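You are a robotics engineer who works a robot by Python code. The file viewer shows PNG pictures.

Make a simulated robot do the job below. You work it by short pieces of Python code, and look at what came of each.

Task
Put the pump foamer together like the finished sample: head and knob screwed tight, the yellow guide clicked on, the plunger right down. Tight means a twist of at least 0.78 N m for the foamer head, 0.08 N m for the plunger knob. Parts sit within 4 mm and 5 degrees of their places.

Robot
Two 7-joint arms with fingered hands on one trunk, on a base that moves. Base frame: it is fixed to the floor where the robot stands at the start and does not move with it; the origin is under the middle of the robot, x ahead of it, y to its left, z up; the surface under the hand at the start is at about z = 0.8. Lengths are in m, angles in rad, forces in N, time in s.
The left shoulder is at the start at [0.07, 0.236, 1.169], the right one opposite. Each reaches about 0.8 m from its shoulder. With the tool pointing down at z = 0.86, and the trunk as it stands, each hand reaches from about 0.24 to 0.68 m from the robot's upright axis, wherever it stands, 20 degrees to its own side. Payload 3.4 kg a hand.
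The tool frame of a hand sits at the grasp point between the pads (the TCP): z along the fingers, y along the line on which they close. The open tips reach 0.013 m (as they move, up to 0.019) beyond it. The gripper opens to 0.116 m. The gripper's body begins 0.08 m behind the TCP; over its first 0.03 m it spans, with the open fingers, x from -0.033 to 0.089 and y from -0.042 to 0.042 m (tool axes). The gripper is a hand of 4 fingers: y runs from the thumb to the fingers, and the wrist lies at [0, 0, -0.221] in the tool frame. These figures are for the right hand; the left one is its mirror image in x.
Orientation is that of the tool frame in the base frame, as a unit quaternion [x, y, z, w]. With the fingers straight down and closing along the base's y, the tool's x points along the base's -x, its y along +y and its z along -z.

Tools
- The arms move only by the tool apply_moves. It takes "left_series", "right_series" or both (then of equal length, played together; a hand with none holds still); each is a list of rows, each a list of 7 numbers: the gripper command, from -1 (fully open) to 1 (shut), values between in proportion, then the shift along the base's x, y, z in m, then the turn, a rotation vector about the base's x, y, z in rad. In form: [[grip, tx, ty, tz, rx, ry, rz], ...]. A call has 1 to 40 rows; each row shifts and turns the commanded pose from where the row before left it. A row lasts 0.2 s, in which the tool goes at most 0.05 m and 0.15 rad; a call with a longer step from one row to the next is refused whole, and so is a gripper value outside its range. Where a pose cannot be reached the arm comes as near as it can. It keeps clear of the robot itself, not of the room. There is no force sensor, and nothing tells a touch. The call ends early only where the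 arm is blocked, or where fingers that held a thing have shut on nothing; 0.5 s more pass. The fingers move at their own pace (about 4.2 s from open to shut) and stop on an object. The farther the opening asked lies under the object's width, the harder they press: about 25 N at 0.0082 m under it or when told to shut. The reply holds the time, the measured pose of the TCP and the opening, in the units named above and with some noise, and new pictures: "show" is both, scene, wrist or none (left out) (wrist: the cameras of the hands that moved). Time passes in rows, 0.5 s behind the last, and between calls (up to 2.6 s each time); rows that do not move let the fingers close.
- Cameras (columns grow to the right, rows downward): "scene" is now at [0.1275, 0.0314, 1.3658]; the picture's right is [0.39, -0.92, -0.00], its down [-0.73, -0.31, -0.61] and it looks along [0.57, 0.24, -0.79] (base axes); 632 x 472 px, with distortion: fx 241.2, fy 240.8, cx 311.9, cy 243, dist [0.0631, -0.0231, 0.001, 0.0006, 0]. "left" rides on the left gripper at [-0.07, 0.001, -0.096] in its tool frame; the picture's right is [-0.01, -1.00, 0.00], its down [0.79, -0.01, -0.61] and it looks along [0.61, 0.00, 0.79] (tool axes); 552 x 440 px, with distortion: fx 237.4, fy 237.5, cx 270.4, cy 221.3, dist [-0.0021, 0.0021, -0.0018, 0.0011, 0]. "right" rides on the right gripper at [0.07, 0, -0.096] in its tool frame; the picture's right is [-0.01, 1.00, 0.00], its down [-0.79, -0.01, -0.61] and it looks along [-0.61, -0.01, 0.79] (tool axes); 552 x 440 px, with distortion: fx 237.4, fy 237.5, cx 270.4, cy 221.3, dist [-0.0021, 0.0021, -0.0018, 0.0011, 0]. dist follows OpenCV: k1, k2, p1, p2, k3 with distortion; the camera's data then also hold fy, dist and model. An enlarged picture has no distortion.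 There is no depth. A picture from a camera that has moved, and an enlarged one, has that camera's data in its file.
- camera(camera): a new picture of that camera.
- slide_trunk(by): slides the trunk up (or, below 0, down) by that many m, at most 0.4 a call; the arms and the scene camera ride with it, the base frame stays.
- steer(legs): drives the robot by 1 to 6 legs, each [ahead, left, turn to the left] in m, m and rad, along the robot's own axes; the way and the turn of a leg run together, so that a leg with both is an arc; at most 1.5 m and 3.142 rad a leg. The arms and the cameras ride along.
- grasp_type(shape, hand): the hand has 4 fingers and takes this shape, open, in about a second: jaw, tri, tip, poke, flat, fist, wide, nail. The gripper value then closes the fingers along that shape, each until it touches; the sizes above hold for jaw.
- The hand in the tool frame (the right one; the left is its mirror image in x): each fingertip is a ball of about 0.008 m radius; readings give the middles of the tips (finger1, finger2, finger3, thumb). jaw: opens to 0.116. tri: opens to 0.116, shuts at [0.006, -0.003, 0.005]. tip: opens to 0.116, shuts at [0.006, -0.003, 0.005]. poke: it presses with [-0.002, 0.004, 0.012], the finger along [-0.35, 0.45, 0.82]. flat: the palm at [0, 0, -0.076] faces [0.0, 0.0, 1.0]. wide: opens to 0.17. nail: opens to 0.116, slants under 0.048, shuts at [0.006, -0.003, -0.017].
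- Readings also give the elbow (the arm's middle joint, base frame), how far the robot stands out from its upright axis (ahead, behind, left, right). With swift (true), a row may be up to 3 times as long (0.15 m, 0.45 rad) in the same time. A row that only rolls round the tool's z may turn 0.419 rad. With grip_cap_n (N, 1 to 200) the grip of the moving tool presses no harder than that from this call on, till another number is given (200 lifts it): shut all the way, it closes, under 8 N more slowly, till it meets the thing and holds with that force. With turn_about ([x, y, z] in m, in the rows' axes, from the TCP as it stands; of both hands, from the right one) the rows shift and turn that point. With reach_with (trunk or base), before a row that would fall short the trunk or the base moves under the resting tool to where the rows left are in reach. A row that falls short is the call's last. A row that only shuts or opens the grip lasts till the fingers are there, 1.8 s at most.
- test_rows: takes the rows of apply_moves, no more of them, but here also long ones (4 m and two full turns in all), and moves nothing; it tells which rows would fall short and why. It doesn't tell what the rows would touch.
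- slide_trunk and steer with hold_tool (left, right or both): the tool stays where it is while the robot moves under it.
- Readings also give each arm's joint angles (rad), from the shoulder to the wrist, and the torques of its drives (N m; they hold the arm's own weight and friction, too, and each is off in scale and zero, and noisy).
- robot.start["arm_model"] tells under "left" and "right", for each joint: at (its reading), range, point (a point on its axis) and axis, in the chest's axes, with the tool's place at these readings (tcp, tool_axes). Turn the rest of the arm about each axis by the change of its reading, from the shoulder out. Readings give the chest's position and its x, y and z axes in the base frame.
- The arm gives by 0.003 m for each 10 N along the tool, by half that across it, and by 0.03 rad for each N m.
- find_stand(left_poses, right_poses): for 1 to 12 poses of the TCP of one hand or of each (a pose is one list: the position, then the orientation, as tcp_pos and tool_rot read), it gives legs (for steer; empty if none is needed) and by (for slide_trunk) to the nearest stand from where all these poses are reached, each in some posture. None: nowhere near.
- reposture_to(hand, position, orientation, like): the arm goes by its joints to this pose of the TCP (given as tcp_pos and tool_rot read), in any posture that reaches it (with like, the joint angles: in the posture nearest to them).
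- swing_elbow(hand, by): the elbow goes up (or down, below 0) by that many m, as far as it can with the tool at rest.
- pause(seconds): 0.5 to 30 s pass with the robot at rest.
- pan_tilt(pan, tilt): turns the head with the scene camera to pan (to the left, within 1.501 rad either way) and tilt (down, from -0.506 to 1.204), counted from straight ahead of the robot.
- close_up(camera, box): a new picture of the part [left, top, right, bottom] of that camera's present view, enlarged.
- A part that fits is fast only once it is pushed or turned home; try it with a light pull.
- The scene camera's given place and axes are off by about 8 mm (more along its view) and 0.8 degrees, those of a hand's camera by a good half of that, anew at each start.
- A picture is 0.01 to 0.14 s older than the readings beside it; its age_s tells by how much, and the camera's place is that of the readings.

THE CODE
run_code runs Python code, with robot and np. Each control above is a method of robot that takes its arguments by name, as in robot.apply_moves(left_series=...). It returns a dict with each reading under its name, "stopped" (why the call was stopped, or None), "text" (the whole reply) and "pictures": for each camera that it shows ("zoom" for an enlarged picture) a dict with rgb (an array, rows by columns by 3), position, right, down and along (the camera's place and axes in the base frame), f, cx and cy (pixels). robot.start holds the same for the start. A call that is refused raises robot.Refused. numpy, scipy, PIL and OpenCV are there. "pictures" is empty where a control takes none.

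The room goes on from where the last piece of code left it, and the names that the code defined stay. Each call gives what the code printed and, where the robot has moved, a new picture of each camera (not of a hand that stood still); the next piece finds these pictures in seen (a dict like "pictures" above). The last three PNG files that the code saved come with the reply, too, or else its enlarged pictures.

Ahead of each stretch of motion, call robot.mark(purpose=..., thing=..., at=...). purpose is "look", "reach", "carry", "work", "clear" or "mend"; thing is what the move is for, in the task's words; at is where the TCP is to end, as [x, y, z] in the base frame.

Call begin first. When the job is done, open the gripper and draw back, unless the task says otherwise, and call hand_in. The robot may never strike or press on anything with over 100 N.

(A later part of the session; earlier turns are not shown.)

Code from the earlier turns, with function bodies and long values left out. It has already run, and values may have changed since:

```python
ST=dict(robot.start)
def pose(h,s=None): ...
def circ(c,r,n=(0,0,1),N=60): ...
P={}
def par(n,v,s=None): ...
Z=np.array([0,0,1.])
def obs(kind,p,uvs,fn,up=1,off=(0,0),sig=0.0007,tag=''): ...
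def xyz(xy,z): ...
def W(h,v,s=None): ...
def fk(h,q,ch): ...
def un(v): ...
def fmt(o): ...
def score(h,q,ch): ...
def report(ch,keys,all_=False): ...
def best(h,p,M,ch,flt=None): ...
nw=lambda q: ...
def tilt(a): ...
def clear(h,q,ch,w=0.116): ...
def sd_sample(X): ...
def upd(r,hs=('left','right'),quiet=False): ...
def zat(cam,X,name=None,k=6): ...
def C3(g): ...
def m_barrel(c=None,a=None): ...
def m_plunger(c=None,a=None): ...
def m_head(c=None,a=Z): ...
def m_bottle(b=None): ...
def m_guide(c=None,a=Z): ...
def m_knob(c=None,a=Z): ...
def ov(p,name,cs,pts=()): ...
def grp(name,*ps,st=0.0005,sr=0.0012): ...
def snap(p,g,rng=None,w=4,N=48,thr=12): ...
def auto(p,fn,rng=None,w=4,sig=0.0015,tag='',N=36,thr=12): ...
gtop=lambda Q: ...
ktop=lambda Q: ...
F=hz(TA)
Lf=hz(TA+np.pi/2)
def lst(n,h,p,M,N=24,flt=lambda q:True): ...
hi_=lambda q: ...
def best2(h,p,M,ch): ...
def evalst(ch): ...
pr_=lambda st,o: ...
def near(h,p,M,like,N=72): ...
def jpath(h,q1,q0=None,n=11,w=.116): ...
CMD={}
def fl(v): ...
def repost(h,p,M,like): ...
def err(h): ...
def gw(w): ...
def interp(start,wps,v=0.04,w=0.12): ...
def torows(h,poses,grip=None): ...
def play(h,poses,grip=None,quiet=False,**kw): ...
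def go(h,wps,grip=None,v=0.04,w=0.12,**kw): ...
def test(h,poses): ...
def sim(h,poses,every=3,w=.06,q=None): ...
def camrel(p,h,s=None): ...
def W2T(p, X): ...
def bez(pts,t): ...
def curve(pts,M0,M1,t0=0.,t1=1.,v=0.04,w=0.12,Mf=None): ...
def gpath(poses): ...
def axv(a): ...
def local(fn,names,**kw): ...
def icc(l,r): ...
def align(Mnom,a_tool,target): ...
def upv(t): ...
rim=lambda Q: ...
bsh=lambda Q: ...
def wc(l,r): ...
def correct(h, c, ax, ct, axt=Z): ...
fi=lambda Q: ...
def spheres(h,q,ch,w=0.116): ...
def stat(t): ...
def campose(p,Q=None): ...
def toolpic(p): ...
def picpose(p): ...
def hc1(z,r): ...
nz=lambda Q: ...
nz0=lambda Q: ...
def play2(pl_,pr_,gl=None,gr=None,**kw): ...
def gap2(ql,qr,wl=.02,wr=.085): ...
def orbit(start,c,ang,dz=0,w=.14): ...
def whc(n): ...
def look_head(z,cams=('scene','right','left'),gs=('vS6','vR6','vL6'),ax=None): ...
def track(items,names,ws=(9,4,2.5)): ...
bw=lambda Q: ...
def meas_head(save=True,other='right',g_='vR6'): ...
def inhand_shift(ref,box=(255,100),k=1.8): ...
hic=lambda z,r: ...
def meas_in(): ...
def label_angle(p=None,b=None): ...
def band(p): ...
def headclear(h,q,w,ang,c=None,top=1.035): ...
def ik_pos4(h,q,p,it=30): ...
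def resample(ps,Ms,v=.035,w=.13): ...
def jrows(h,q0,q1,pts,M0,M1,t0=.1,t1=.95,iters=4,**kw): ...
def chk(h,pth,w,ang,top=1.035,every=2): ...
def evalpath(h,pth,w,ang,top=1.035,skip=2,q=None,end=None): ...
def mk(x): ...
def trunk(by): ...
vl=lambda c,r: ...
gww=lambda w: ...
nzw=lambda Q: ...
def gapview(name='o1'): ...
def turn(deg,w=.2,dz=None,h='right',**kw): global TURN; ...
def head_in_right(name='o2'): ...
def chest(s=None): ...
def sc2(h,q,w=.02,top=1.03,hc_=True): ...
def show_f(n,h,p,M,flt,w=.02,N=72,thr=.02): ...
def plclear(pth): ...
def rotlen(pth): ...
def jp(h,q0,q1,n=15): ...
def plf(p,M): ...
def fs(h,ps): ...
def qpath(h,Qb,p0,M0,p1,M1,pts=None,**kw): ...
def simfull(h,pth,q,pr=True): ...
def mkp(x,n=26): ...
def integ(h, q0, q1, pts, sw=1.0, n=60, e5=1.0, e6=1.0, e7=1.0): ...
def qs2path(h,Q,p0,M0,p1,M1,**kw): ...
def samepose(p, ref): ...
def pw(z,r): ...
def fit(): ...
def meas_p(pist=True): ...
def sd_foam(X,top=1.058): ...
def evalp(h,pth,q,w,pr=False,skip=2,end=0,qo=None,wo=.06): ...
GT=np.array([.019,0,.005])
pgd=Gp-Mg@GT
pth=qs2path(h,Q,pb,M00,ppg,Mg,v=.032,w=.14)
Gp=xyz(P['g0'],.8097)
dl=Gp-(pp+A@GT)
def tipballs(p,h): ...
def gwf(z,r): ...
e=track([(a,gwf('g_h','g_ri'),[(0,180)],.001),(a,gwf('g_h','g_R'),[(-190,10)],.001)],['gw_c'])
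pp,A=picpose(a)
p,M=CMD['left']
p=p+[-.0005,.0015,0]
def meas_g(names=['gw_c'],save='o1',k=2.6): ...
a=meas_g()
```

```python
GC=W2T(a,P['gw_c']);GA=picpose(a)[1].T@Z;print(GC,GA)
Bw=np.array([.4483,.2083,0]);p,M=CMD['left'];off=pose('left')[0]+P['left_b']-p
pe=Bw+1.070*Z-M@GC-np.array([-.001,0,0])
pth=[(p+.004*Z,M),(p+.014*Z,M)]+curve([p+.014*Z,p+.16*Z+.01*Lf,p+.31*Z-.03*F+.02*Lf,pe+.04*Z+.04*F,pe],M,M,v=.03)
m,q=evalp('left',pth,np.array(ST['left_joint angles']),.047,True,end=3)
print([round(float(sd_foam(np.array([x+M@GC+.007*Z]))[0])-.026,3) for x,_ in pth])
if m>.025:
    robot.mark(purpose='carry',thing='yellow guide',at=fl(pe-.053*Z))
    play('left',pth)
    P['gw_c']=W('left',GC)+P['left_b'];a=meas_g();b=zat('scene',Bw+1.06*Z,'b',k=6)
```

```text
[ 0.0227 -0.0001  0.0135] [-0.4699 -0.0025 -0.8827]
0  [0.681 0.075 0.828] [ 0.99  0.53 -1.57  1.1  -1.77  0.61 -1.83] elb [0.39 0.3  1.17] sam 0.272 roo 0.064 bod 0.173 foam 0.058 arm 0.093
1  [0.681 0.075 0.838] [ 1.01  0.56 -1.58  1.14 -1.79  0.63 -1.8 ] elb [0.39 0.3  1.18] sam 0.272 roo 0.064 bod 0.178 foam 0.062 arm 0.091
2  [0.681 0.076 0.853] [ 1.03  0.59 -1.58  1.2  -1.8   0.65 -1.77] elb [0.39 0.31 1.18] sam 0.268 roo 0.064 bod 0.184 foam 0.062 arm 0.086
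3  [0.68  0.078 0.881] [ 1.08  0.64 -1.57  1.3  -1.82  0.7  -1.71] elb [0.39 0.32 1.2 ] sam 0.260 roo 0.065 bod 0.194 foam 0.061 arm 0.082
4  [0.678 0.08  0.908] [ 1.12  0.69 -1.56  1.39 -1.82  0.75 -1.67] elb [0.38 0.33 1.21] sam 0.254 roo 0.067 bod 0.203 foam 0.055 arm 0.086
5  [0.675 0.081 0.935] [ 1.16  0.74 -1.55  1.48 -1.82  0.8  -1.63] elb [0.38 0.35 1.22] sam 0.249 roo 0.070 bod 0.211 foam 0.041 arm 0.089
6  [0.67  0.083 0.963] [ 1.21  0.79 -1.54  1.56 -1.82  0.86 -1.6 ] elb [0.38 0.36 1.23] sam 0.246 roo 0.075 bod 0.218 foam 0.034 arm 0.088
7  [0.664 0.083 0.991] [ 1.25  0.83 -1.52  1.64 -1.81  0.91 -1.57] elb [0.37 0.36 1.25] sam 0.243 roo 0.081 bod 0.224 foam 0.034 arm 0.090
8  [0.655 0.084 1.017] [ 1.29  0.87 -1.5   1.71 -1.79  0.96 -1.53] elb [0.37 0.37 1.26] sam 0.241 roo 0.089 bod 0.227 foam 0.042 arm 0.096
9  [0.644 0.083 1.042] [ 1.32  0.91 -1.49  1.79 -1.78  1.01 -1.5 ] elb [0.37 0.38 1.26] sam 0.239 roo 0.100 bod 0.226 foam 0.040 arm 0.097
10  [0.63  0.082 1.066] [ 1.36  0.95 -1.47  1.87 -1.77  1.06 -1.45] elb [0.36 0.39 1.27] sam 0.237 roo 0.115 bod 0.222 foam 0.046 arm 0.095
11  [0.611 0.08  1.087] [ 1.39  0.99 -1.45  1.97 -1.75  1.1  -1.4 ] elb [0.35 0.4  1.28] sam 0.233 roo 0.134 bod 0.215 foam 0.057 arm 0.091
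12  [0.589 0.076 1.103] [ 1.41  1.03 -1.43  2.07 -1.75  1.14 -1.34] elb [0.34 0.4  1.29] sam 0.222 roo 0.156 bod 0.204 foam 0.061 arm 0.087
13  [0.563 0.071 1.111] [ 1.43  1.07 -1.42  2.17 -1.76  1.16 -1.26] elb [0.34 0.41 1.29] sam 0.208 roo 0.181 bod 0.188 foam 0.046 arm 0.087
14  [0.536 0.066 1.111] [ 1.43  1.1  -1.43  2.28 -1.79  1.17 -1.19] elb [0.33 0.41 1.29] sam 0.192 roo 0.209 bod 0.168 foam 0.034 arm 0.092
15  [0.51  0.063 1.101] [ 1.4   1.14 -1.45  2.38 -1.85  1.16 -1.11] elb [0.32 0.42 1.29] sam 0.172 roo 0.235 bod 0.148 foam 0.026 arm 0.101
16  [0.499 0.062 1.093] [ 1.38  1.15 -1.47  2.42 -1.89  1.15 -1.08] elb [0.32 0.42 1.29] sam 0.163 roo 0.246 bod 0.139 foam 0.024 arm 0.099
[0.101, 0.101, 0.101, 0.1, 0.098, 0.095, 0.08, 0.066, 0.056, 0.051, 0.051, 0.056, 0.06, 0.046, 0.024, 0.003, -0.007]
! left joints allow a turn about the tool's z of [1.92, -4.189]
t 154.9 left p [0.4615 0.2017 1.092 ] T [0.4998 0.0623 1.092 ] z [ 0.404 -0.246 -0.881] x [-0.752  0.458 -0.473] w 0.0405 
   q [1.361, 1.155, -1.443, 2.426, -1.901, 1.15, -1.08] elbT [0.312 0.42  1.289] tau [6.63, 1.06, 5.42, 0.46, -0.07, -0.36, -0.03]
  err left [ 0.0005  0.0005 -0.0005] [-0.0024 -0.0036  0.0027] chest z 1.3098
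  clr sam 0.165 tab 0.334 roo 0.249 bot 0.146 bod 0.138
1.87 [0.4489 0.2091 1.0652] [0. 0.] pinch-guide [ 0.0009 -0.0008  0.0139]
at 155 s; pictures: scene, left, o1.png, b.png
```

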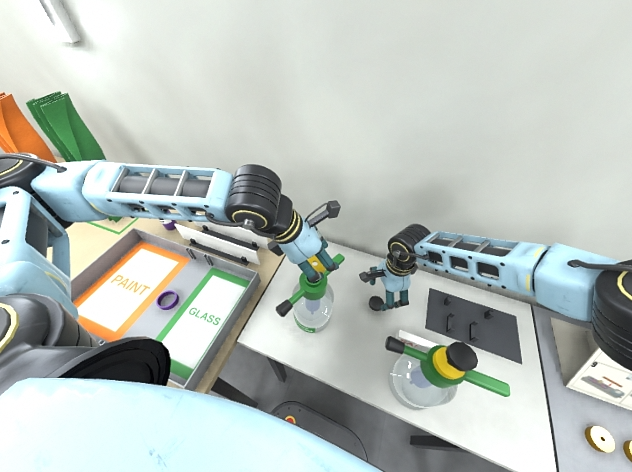

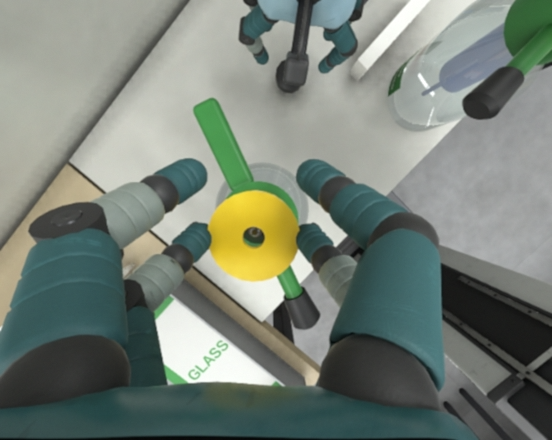

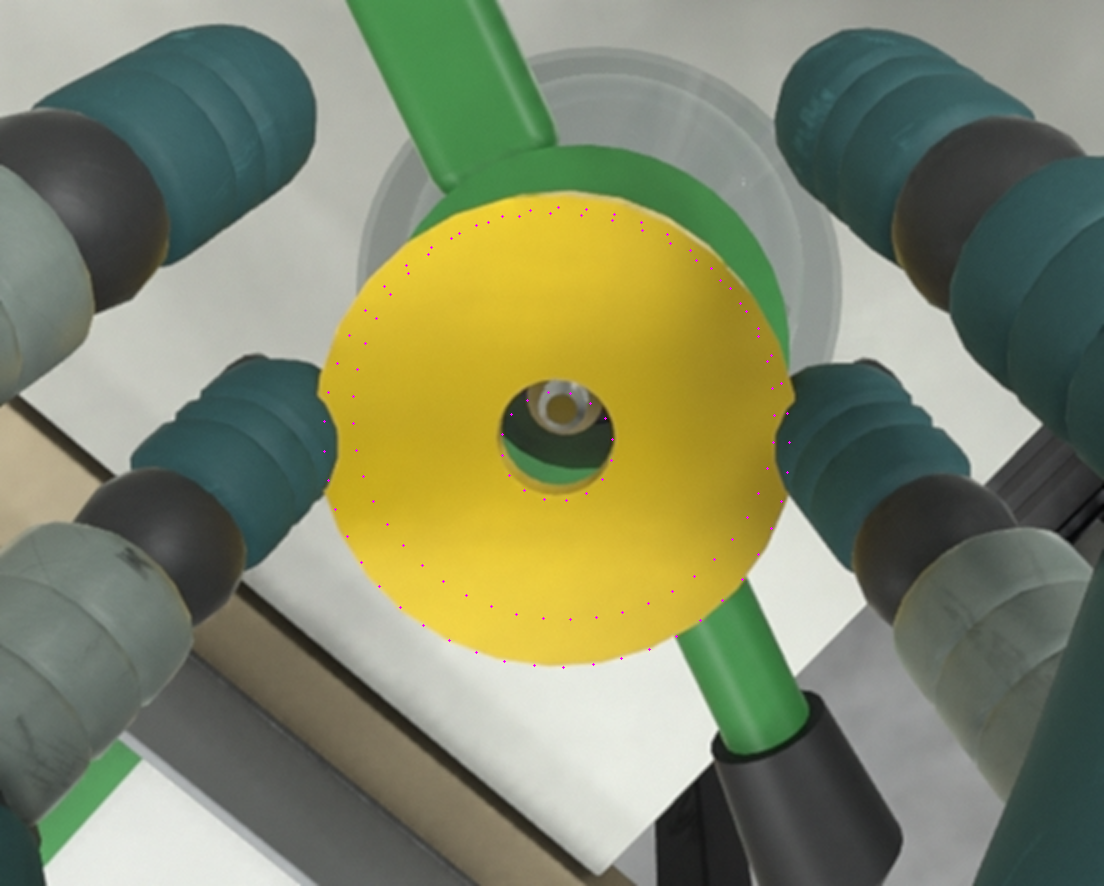

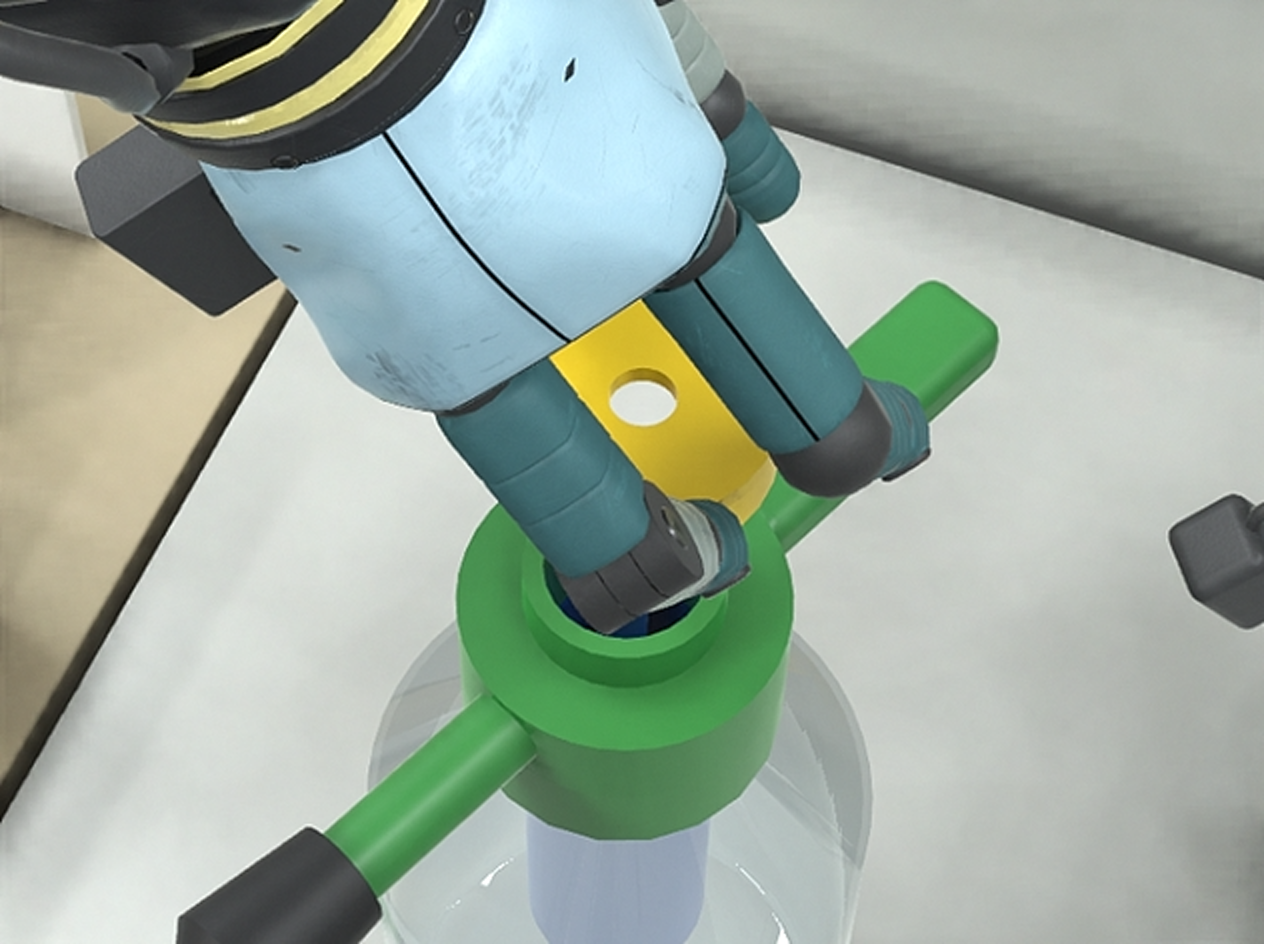

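```python
grp('vL9',a,st=.001,sr=.002);grp('vS9',b);par('rod',Bw[:2],.01);par('hxy',Bw[:2],.01)
hf=lambda z,r:(lambda Q:(xyz(Q['hxy'],.9732+Q[z]),Z,Q[r]))
def fit():
    obs('circ',a,[(318,392),(330,345),(352,300),(384,262),(424,229),(470,206),(790,373),(330,513),(350,560),(382,601),(423,633),(468,655),(517,665),(566,665),(612,658),(657,643),(700,618),(738,585),(768,545),(785,502),(610,202),(690,240)],gwf('g_h','g_R'),2,sig=.0015,tag='rim')
    obs('circ',a,[(497,436),(615,436),(557,378),(556,494),(514,477),(598,477),(515,395),(599,395)],gwf('g_h','g_ri'),2,sig=.001,tag='hole')
    obs('circ',b,[(609,396),(677,396),(643,368),(643,426)],gwf('g_h','g_ri'),2,sig=.0005,tag='holeS')
    obs('circ',b,[(722,497),(745,481),(767,455)],gwf('g_h','g_R'),2,sig=.001,tag='rimS')
    obs('circ',b,[(750,520),(765,502),(774,483)],gwf(None,'g_R'),2,sig=.001,tag='rimS2')
    obs('pt',a,[(561,408)],lambda Q:xyz(Q['rod'],1.0575),2,sig=.001,tag='tip')
    obs('circ',a,[(526,400),(564,435),(601,402),(540,426),(590,424)],lambda Q:(xyz(Q['rod'],1.0495),Z,.005),2,sig=.001,tag='sh')
    obs('circ',a,[(415,228),(440,198),(560,146),(600,145),(660,158),(720,198),(765,255),(785,310)],hf('h_cap','h_R'),2,sig=.002,tag='cap')
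    obs('circ',b,[(457,600),(465,555),(495,507),(792,600),(785,555),(625,750),(540,730),(710,727)],hf('h_cap','h_R'),2,sig=.001,tag='capS')
    obs('circ',b,[(625,637),(560,608),(545,570),(690,610)],hf('h_top','h_ri'),2,sig=.0007,tag='holeH')
ob=local(fit,['gw_c','gw_t','rod','hxy','vL9_t','vL9_r'])
pp,A=picpose(a);print('top',gwf('g_h','g_R')(P)[0],'pinch-guide',pp+A@GT-P['gw_c'],W2T(a,P['gw_c']),GC,ST['left_fingertips'])
ov(a,'o1',m_guide(P['gw_c'],upv(P['gw_t'])))
```

```text
gw_c [0.4502 0.2084 1.0689] +- [0.0003 0.0003 0.0005]
gw_t [ 0.0045 -0.0329] +- [0.0159 0.0147]
rod [0.4488 0.2101] +- [0.0003 0.0002]
hxy [0.4482 0.2094] +- [0.0002 0.0002]
vL9_t [-0.0004  0.0002 -0.0008] +- [0.0004 0.0003 0.0006]
vL9_r [-0.0006 -0.0004  0.0001] +- [0.0018 0.0018 0.002 ]
rms 0.8378577055897112 bad: []
top [0.4503 0.2079 1.0829] pinch-guide [-0.0008  0.      0.0093] [0.0228 0.0004 0.0135] [ 0.0227 -0.0001  0.0135] [[-0.0187, 0.0284, 0.0051], [0.0192, 0.03, 0.0046], [0.0188, -0.0301, 0.0048], [-0.0192, -0.0282, 0.0048]]
at 155 s; pictures: o1.png
```

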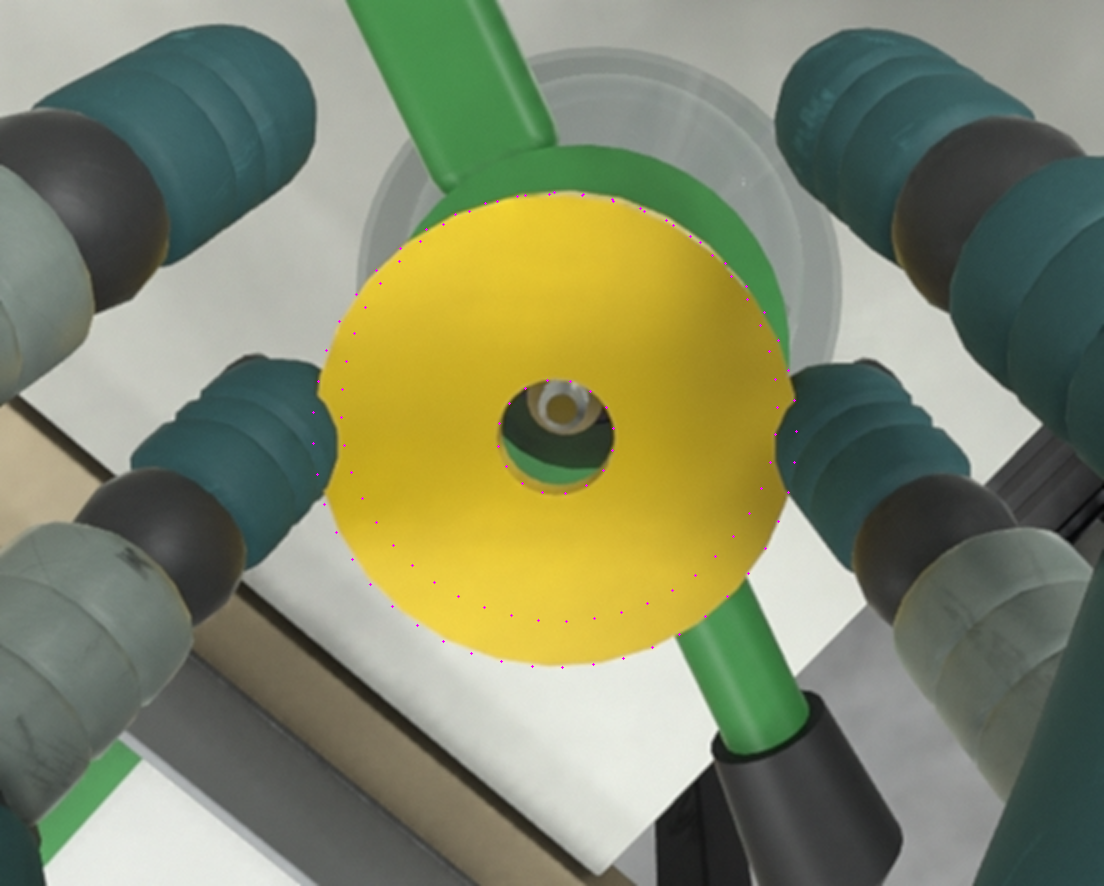

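```python
GC=W2T(a,P['gw_c']);p,M=CMD['left'];dl=np.array([-.0016,.0018,0])
play('left',[(p+dl-z*Z,M) for z in(.004,.012,.02,.025,.0274)])
a=zat('left',W('left',GT),'a',k=4);b=zat('scene',Bw+1.04*Z,'b',k=6);print(ST['left_fingertips'])
pp,A=picpose(a);P['gw_c']=pp+A@GC;print(P['gw_c'])
ov(a,'o1',m_guide(P['gw_c'],upv(P['gw_t']))+[circ(xyz(gwf('g_h','g_R')(P)[0],z),r,Z,24) for z,r in((1.0495,.005),(1.0575,.002))])
```

```text
! left joints allow a turn about the tool's z of [1.92, -4.189]
t 156.2 left p [0.4601 0.2013 1.0646] T [0.4983 0.0623 1.0646] z [ 0.4   -0.248 -0.882] x [-0.753  0.46  -0.47 ] w 0.0407 
   q [1.347, 1.161, -1.534, 2.414, -1.984, 1.086, -1.073] elbT [0.31  0.424 1.277] tau [7.47, 1.08, 5.21, 1.27, -0.2, -0.46, 0.01]
  err left [ 0.0007 -0.0017 -0.0005] [-0.0027  0.0005  0.0001] chest z 1.309
  clr sam 0.155 tab 0.306 roo 0.245 bot 0.119 bod 0.138
[[-0.0187, 0.0284, 0.0051], [0.019, 0.0288, 0.0046], [0.0188, -0.0301, 0.0048], [-0.0192, -0.0282, 0.0048]]
[0.448  0.2086 1.0428]
at 156 s; pictures: scene, left, a.png, b.png, o1.png
```

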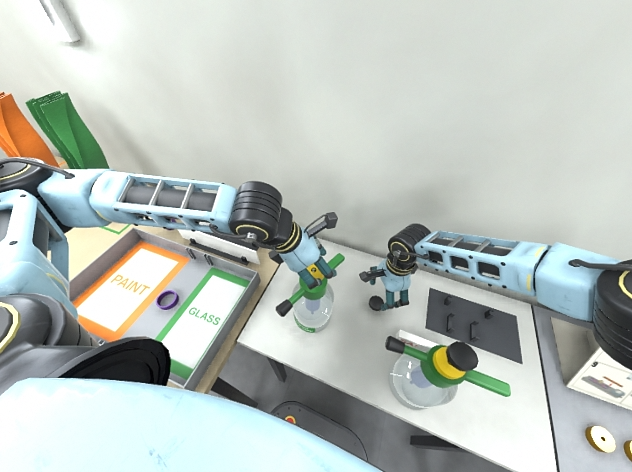

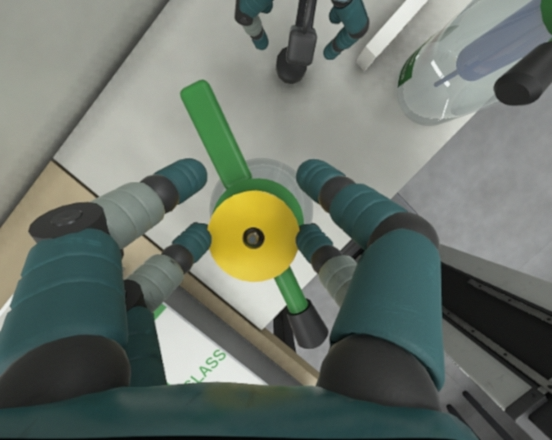

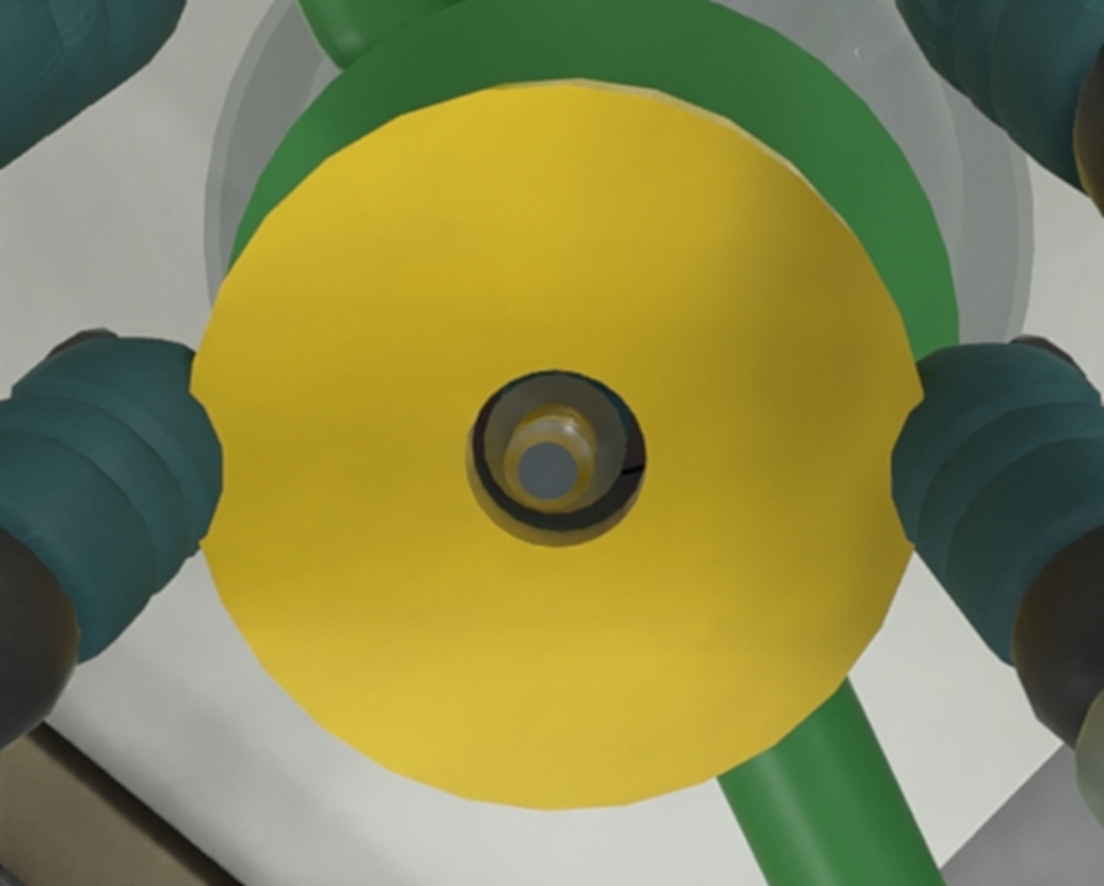

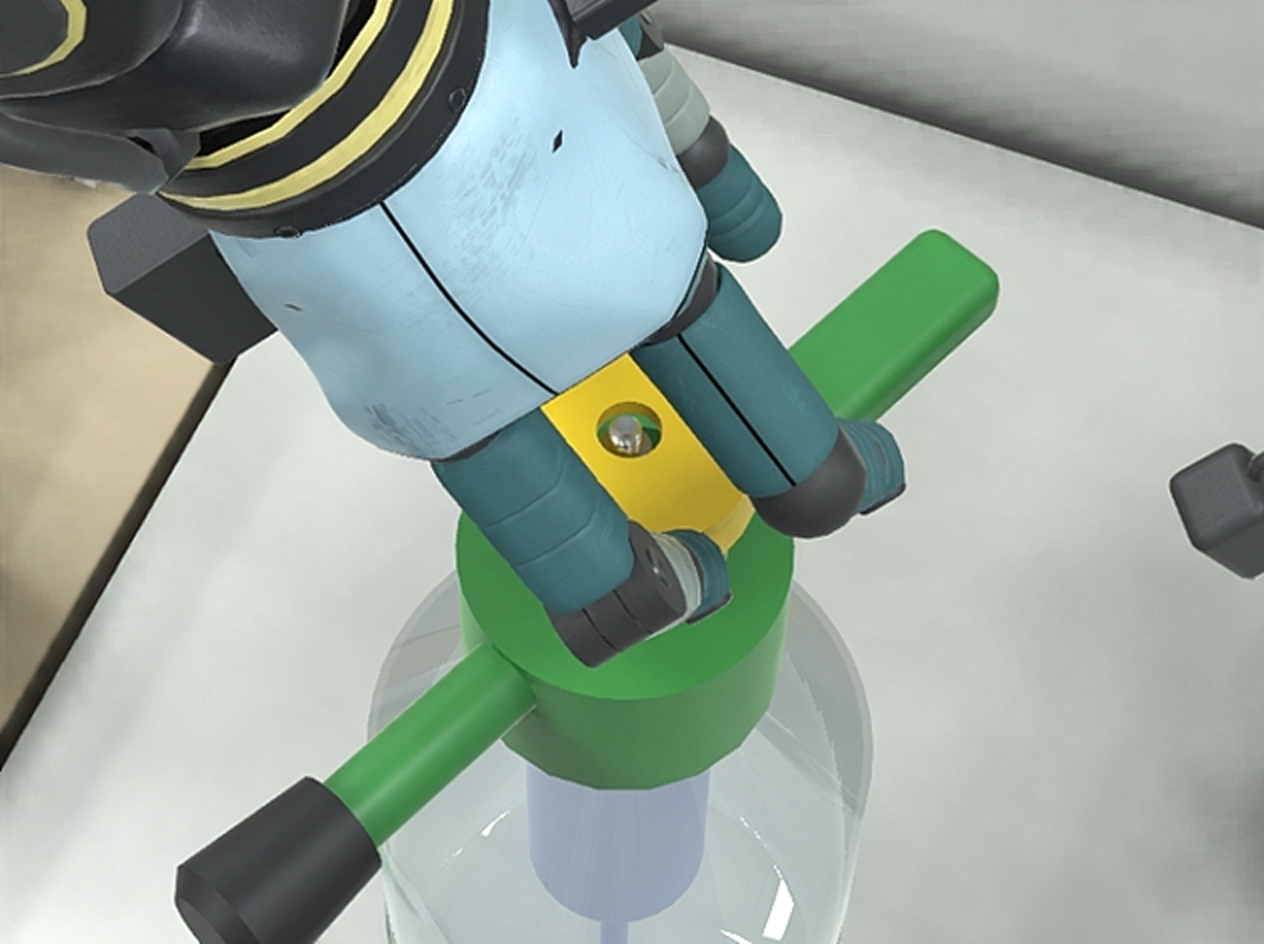

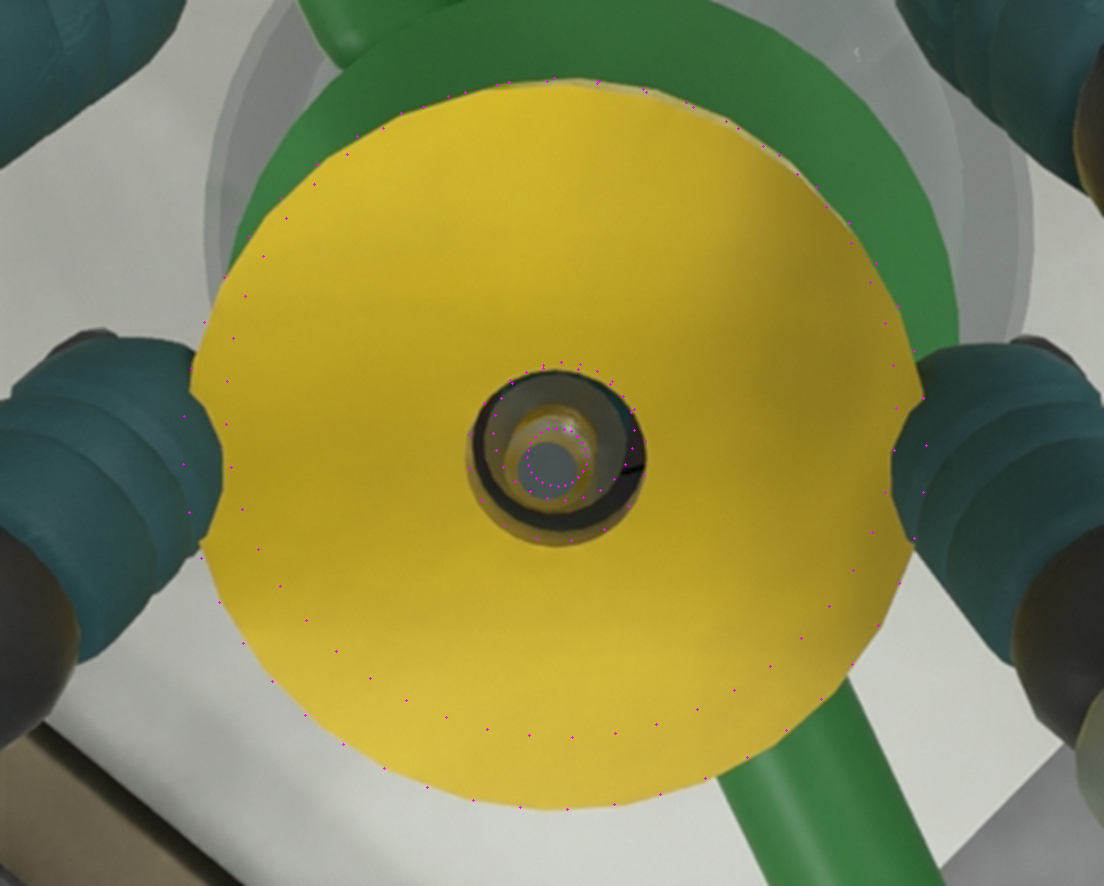

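```python
p,M=CMD['left'];dl=np.array([-.0004,.0009,0])
play('left',[(p+dl-z*Z,M) for z in(.001,.003,.005,.008,.012,.0153)])
def look_g(k=3.2):
    a=zat('left',W('left',GT),None,k=k);b=zat('scene',Bw+1.03*Z,None,k=6);print(ST['left_fingertips'])
    pp,A=picpose(a);P['gw_c']=pp+A@GC;g0_=P['gw_c'].copy()
    e=track([(a,gwf('g_h','g_R'),[(-160,-20),(110,160)],.001)],['gw_c'],(5,3));e2=track([(a,hf('h_cap','h_R'),[(25,85),(130,160),(-150,-85),(-50,-30)],.001)],['hxy'],(9,4,3))
    print(e,e2,'guide',P['gw_c'],'by hand',g0_,'head',P['hxy'],'off',P['gw_c'][:2]-P['hxy'])
    ov(a,'o1',m_guide(P['gw_c'],upv(P['gw_t']))[1:]+[circ(xyz(P['hxy'],1.0133),.033,Z,40)]);ov(b,'o2',m_guide(xyz(P['hxy'],1.0165))+m_head(xyz(P['hxy'],.9732))[:1]);return a,b
P['gw_t']=np.array([0.002,-.015]);a,b=look_g()
```

```text
! left joints allow a turn about the tool's z of [1.92, -4.189]
t 158.0 left p [0.4607 0.2027 1.0488] T [0.4993 0.0635 1.0488] z [ 0.4   -0.246 -0.883] x [-0.753  0.46  -0.47 ] w 0.0407 
   q [1.312, 1.159, -1.557, 2.403, -2.033, 1.058, -1.07] elbT [0.309 0.421 1.275] tau [7.08, 0.77, 5.46, 1.4, -0.11, -0.39, 0.0]
  err left [ 0.0017 -0.0012 -0.001 ] [-0.0009 -0.      0.0006] chest z 1.309
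  clr sam 0.150 tab 0.291 roo 0.234 bot 0.104 bod 0.138
[[-0.0187, 0.0284, 0.0051], [0.0192, 0.0297, 0.0052], [0.0193, -0.0295, 0.005], [-0.0192, -0.0282, 0.0048]]
0.82 0.43 guide [0.4491 0.2097 1.0268] by hand [0.4492 0.2101 1.0263] head [0.4489 0.2091] off [0.0002 0.0006]
at 158 s; pictures: scene, left, o1.png, o2.png
```

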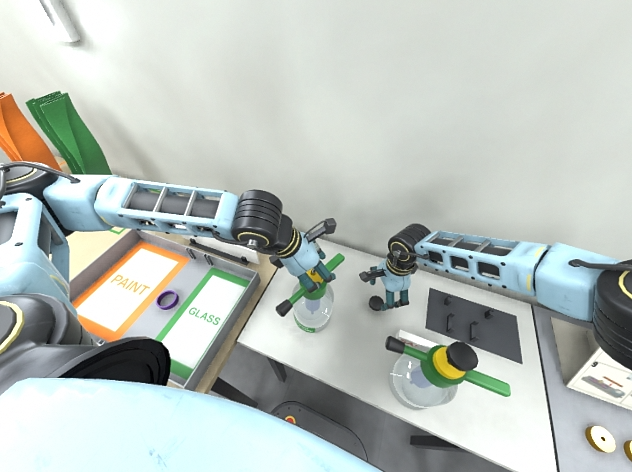

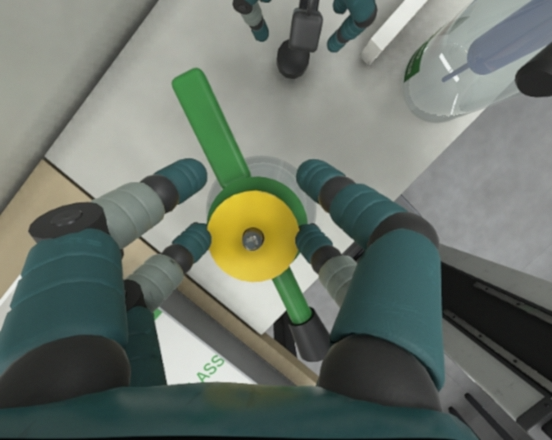

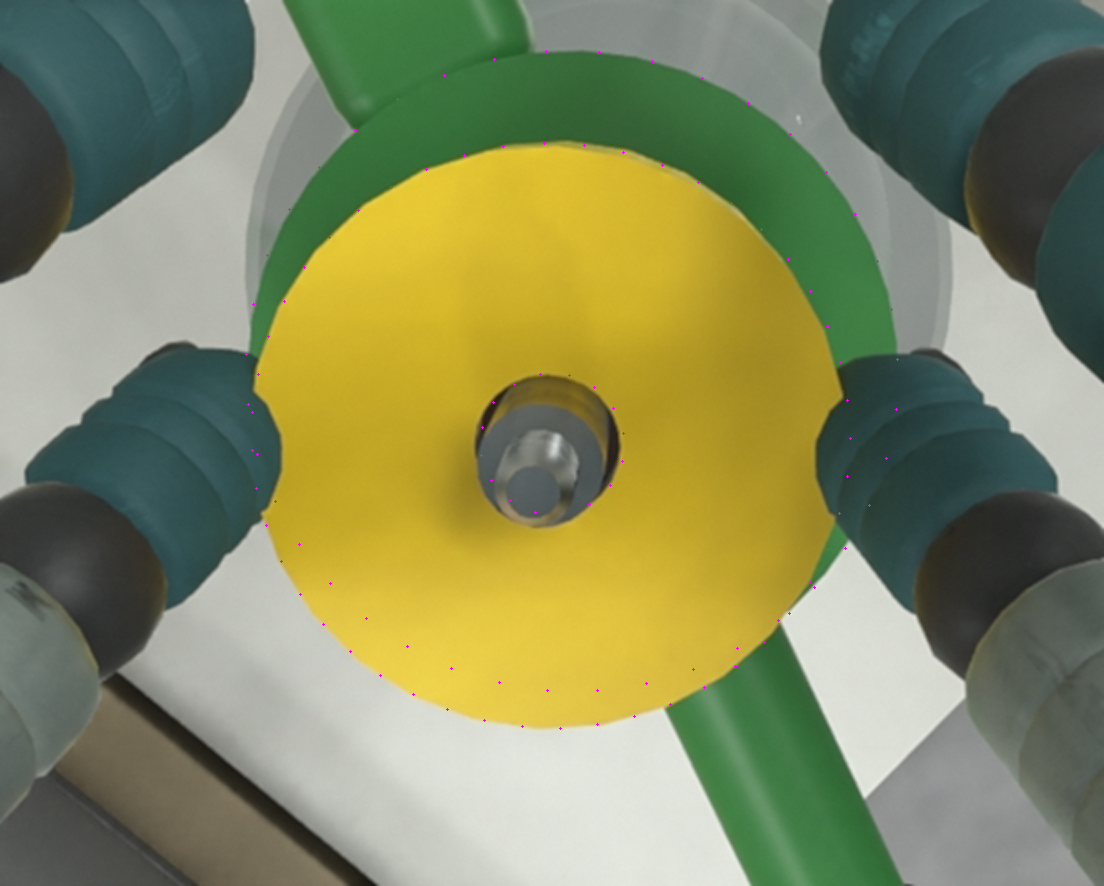

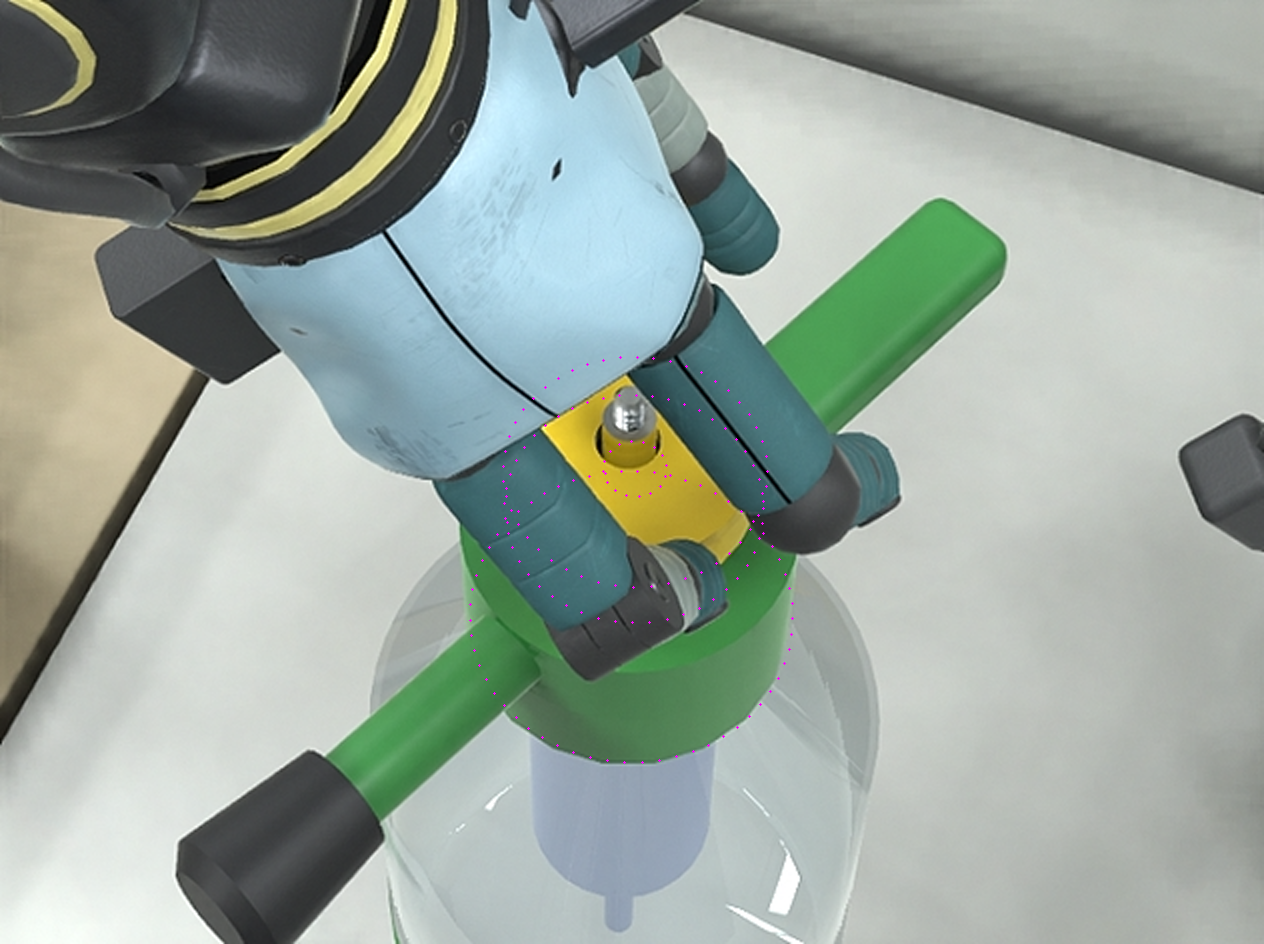

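```python
p,M=CMD['left'];dl=np.array([-.0002,-.0004,0]);ZS=p[2]-.0107
robot.mark(purpose='work',thing='yellow guide',at=fl(p-.011*Z))
play('left',[(p+dl-z*Z,M) for z in(.001,.0025,.004,.006,.008,.010,.012,.0135)],grip_cap_n=20)
a,b=look_g()
```

```text
! left joints allow a turn about the tool's z of [1.92, -4.189]
t 160.1 left p [0.4602 0.2031 1.0388] T [0.4989 0.064  1.0388] z [ 0.401 -0.249 -0.881] x [-0.751  0.462 -0.472] w 0.0407 
   q [1.286, 1.152, -1.573, 2.393, -2.077, 1.037, -1.065] elbT [0.31  0.416 1.272] tau [5.82, 1.65, 3.9, 1.27, 0.18, -0.04, 0.02]
  err left [ 0.0014 -0.0004  0.0025] [-0.0029 -0.002  -0.0021] chest z 1.3091
  clr sam 0.146 tab 0.280 roo 0.228 bot 0.093 bod 0.137
[[-0.0187, 0.0284, 0.0051], [0.0188, 0.0293, 0.0054], [0.0193, -0.0295, 0.005], [-0.0192, -0.0282, 0.0048]]
1.45 0.53 guide [0.4487 0.209  1.0165] by hand [0.4488 0.2092 1.0155] head [0.4485 0.2089] off [0.0001 0.0001]
at 160 s; pictures: scene, left, o1.png, o2.png
```

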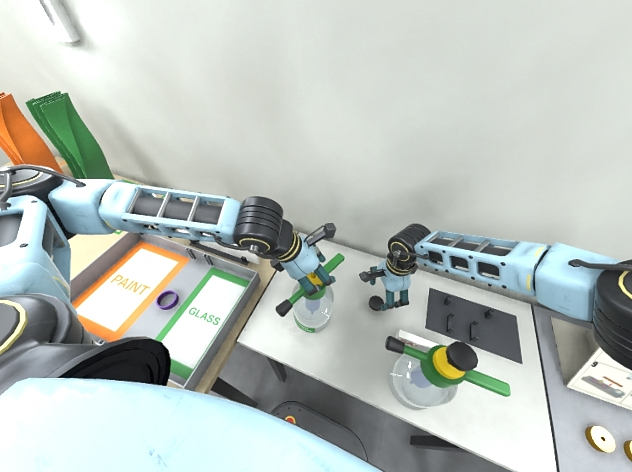

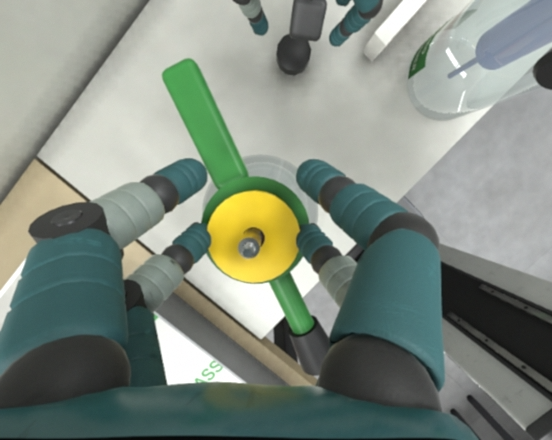

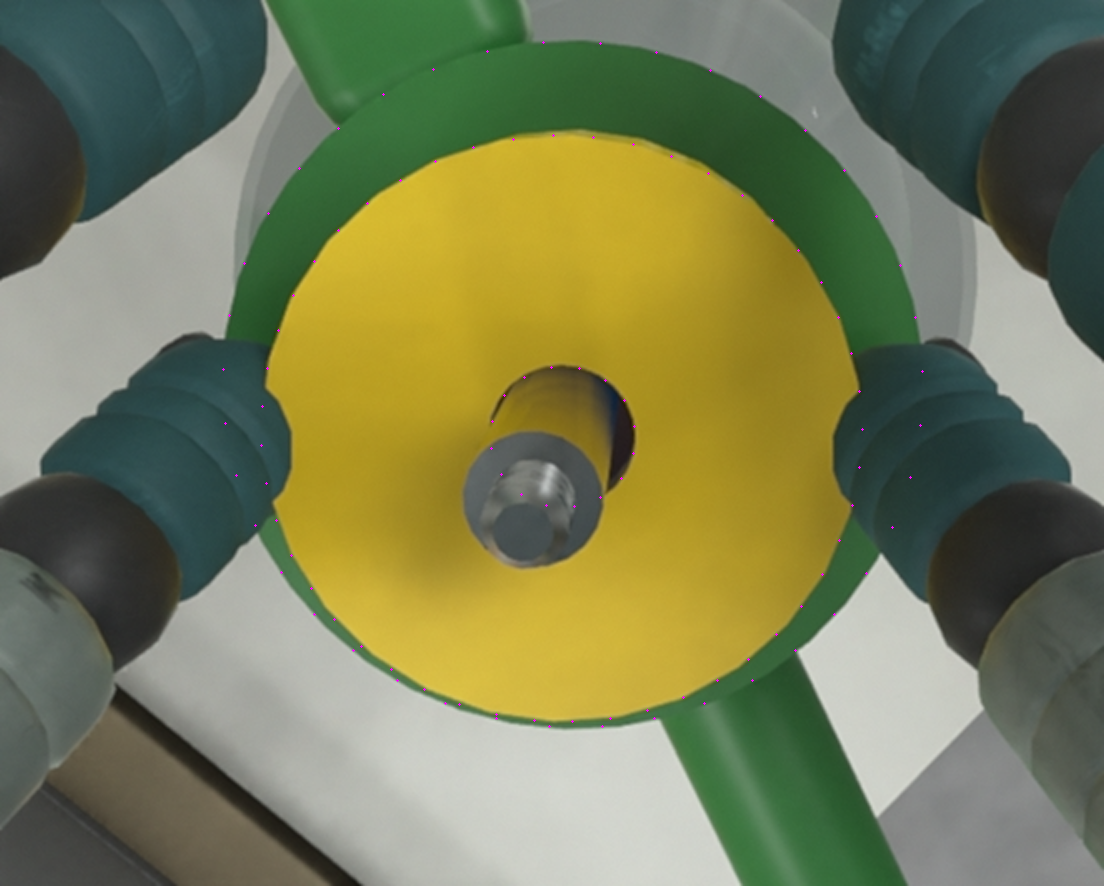

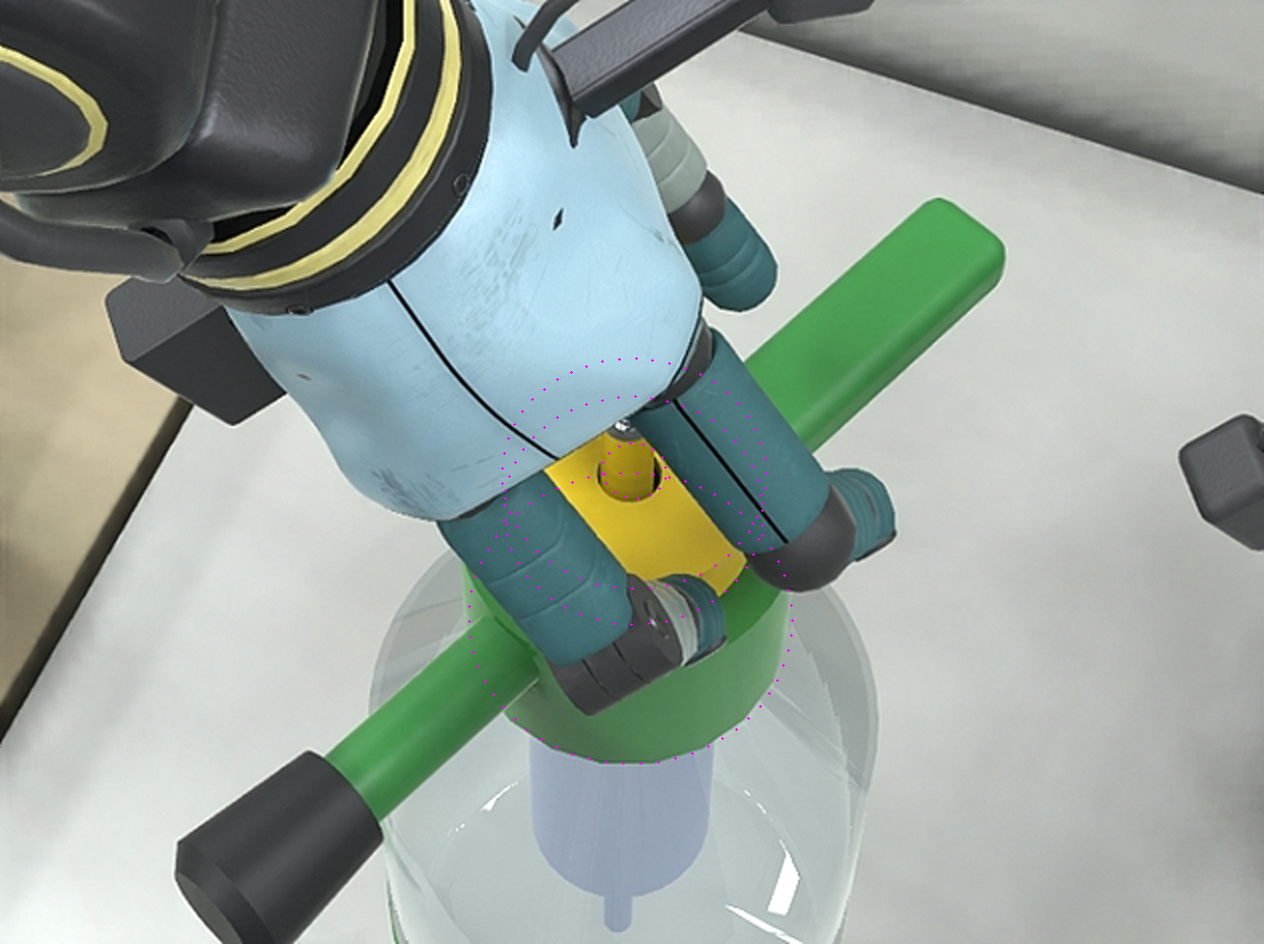

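```python
b_before=b;a_before=a
p,M=CMD['left']
play('left',[(p-z*Z,M) for z in(.0015,.003,.0045,.006)],gw(.038),grip_cap_n=25)
a,b=look_g()
def extF(h,tau0,tau=None):
    q=np.array(ST[h+'_joint angles']);a_,A,pts,ax=fk(h,q,chest());J=np.cross(ax,a_-pts);tau=np.array(ST[h+'_joint torques']) if tau is None else tau
    w=np.array([1,1,1,1,4,4,4.]);return np.linalg.lstsq(J*w[:,None],(tau-tau0)*w,rcond=None)[0]
TL0=np.array([7.3,1.0,5.3,1.4,-.15,-.42,0]);print('force on thing',extF('left',TL0))
```

```text
! left joints allow a turn about the tool's z of [2.269, -4.189]
t 161.5 left p [0.4579 0.2032 1.0327] T [0.4968 0.0648 1.0327] z [ 0.401 -0.244 -0.883] x [-0.752  0.463 -0.469] w 0.0389 
   q [1.272, 1.152, -1.58, 2.388, -2.094, 1.028, -1.065] elbT [0.312 0.418 1.269] tau [3.83, 1.82, 1.65, 0.57, 0.56, 0.57, -0.04]
  err left [-0.0009 -0.0003  0.0024] [ 0.0015 -0.0007 -0.0008] chest z 1.308
  clr sam 0.144 tab 0.273 roo 0.225 bot 0.086 bod 0.137
[[-0.019, 0.027, 0.0047], [0.0191, 0.0304, 0.0048], [0.0186, -0.0311, 0.0053], [-0.0192, -0.027, 0.0053]]
Traceback (most recent call last):
  File "code54", line 7, in track
    with contextlib.redirect_stdout(io.StringIO()): ob=local(fit,names,verbose=False)
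                                                       ~~~~~^^^^^^^^^^^^^^^^^^^^^^^^^
  File "code36", line 3, in local
    n=len(OBS);fn();ob=OBS[n:];del OBS[n:];solve(names,ob,**kw);return ob
                                           ~~~~~^^^^^^^^^^^^^^^
  File "code11", line 74, in solve
    r=least_squares(f,x0,jac=jac,loss='soft_l1',f_scale=2,x_scale=0.003,max_nfev=60)
  File "code11", line 71, in jac
    J[oi[-1]+i,i]=1/s[i]
    ~^^^^^^^^^^^^
IndexError: only integers, slices (`:`), ellipsis (`...`), numpy.newaxis (`None`) and integer or boolean arrays are valid indices
at 161 s; pictures: scene, left, 455_zoom.png, 457_zoom.png
```

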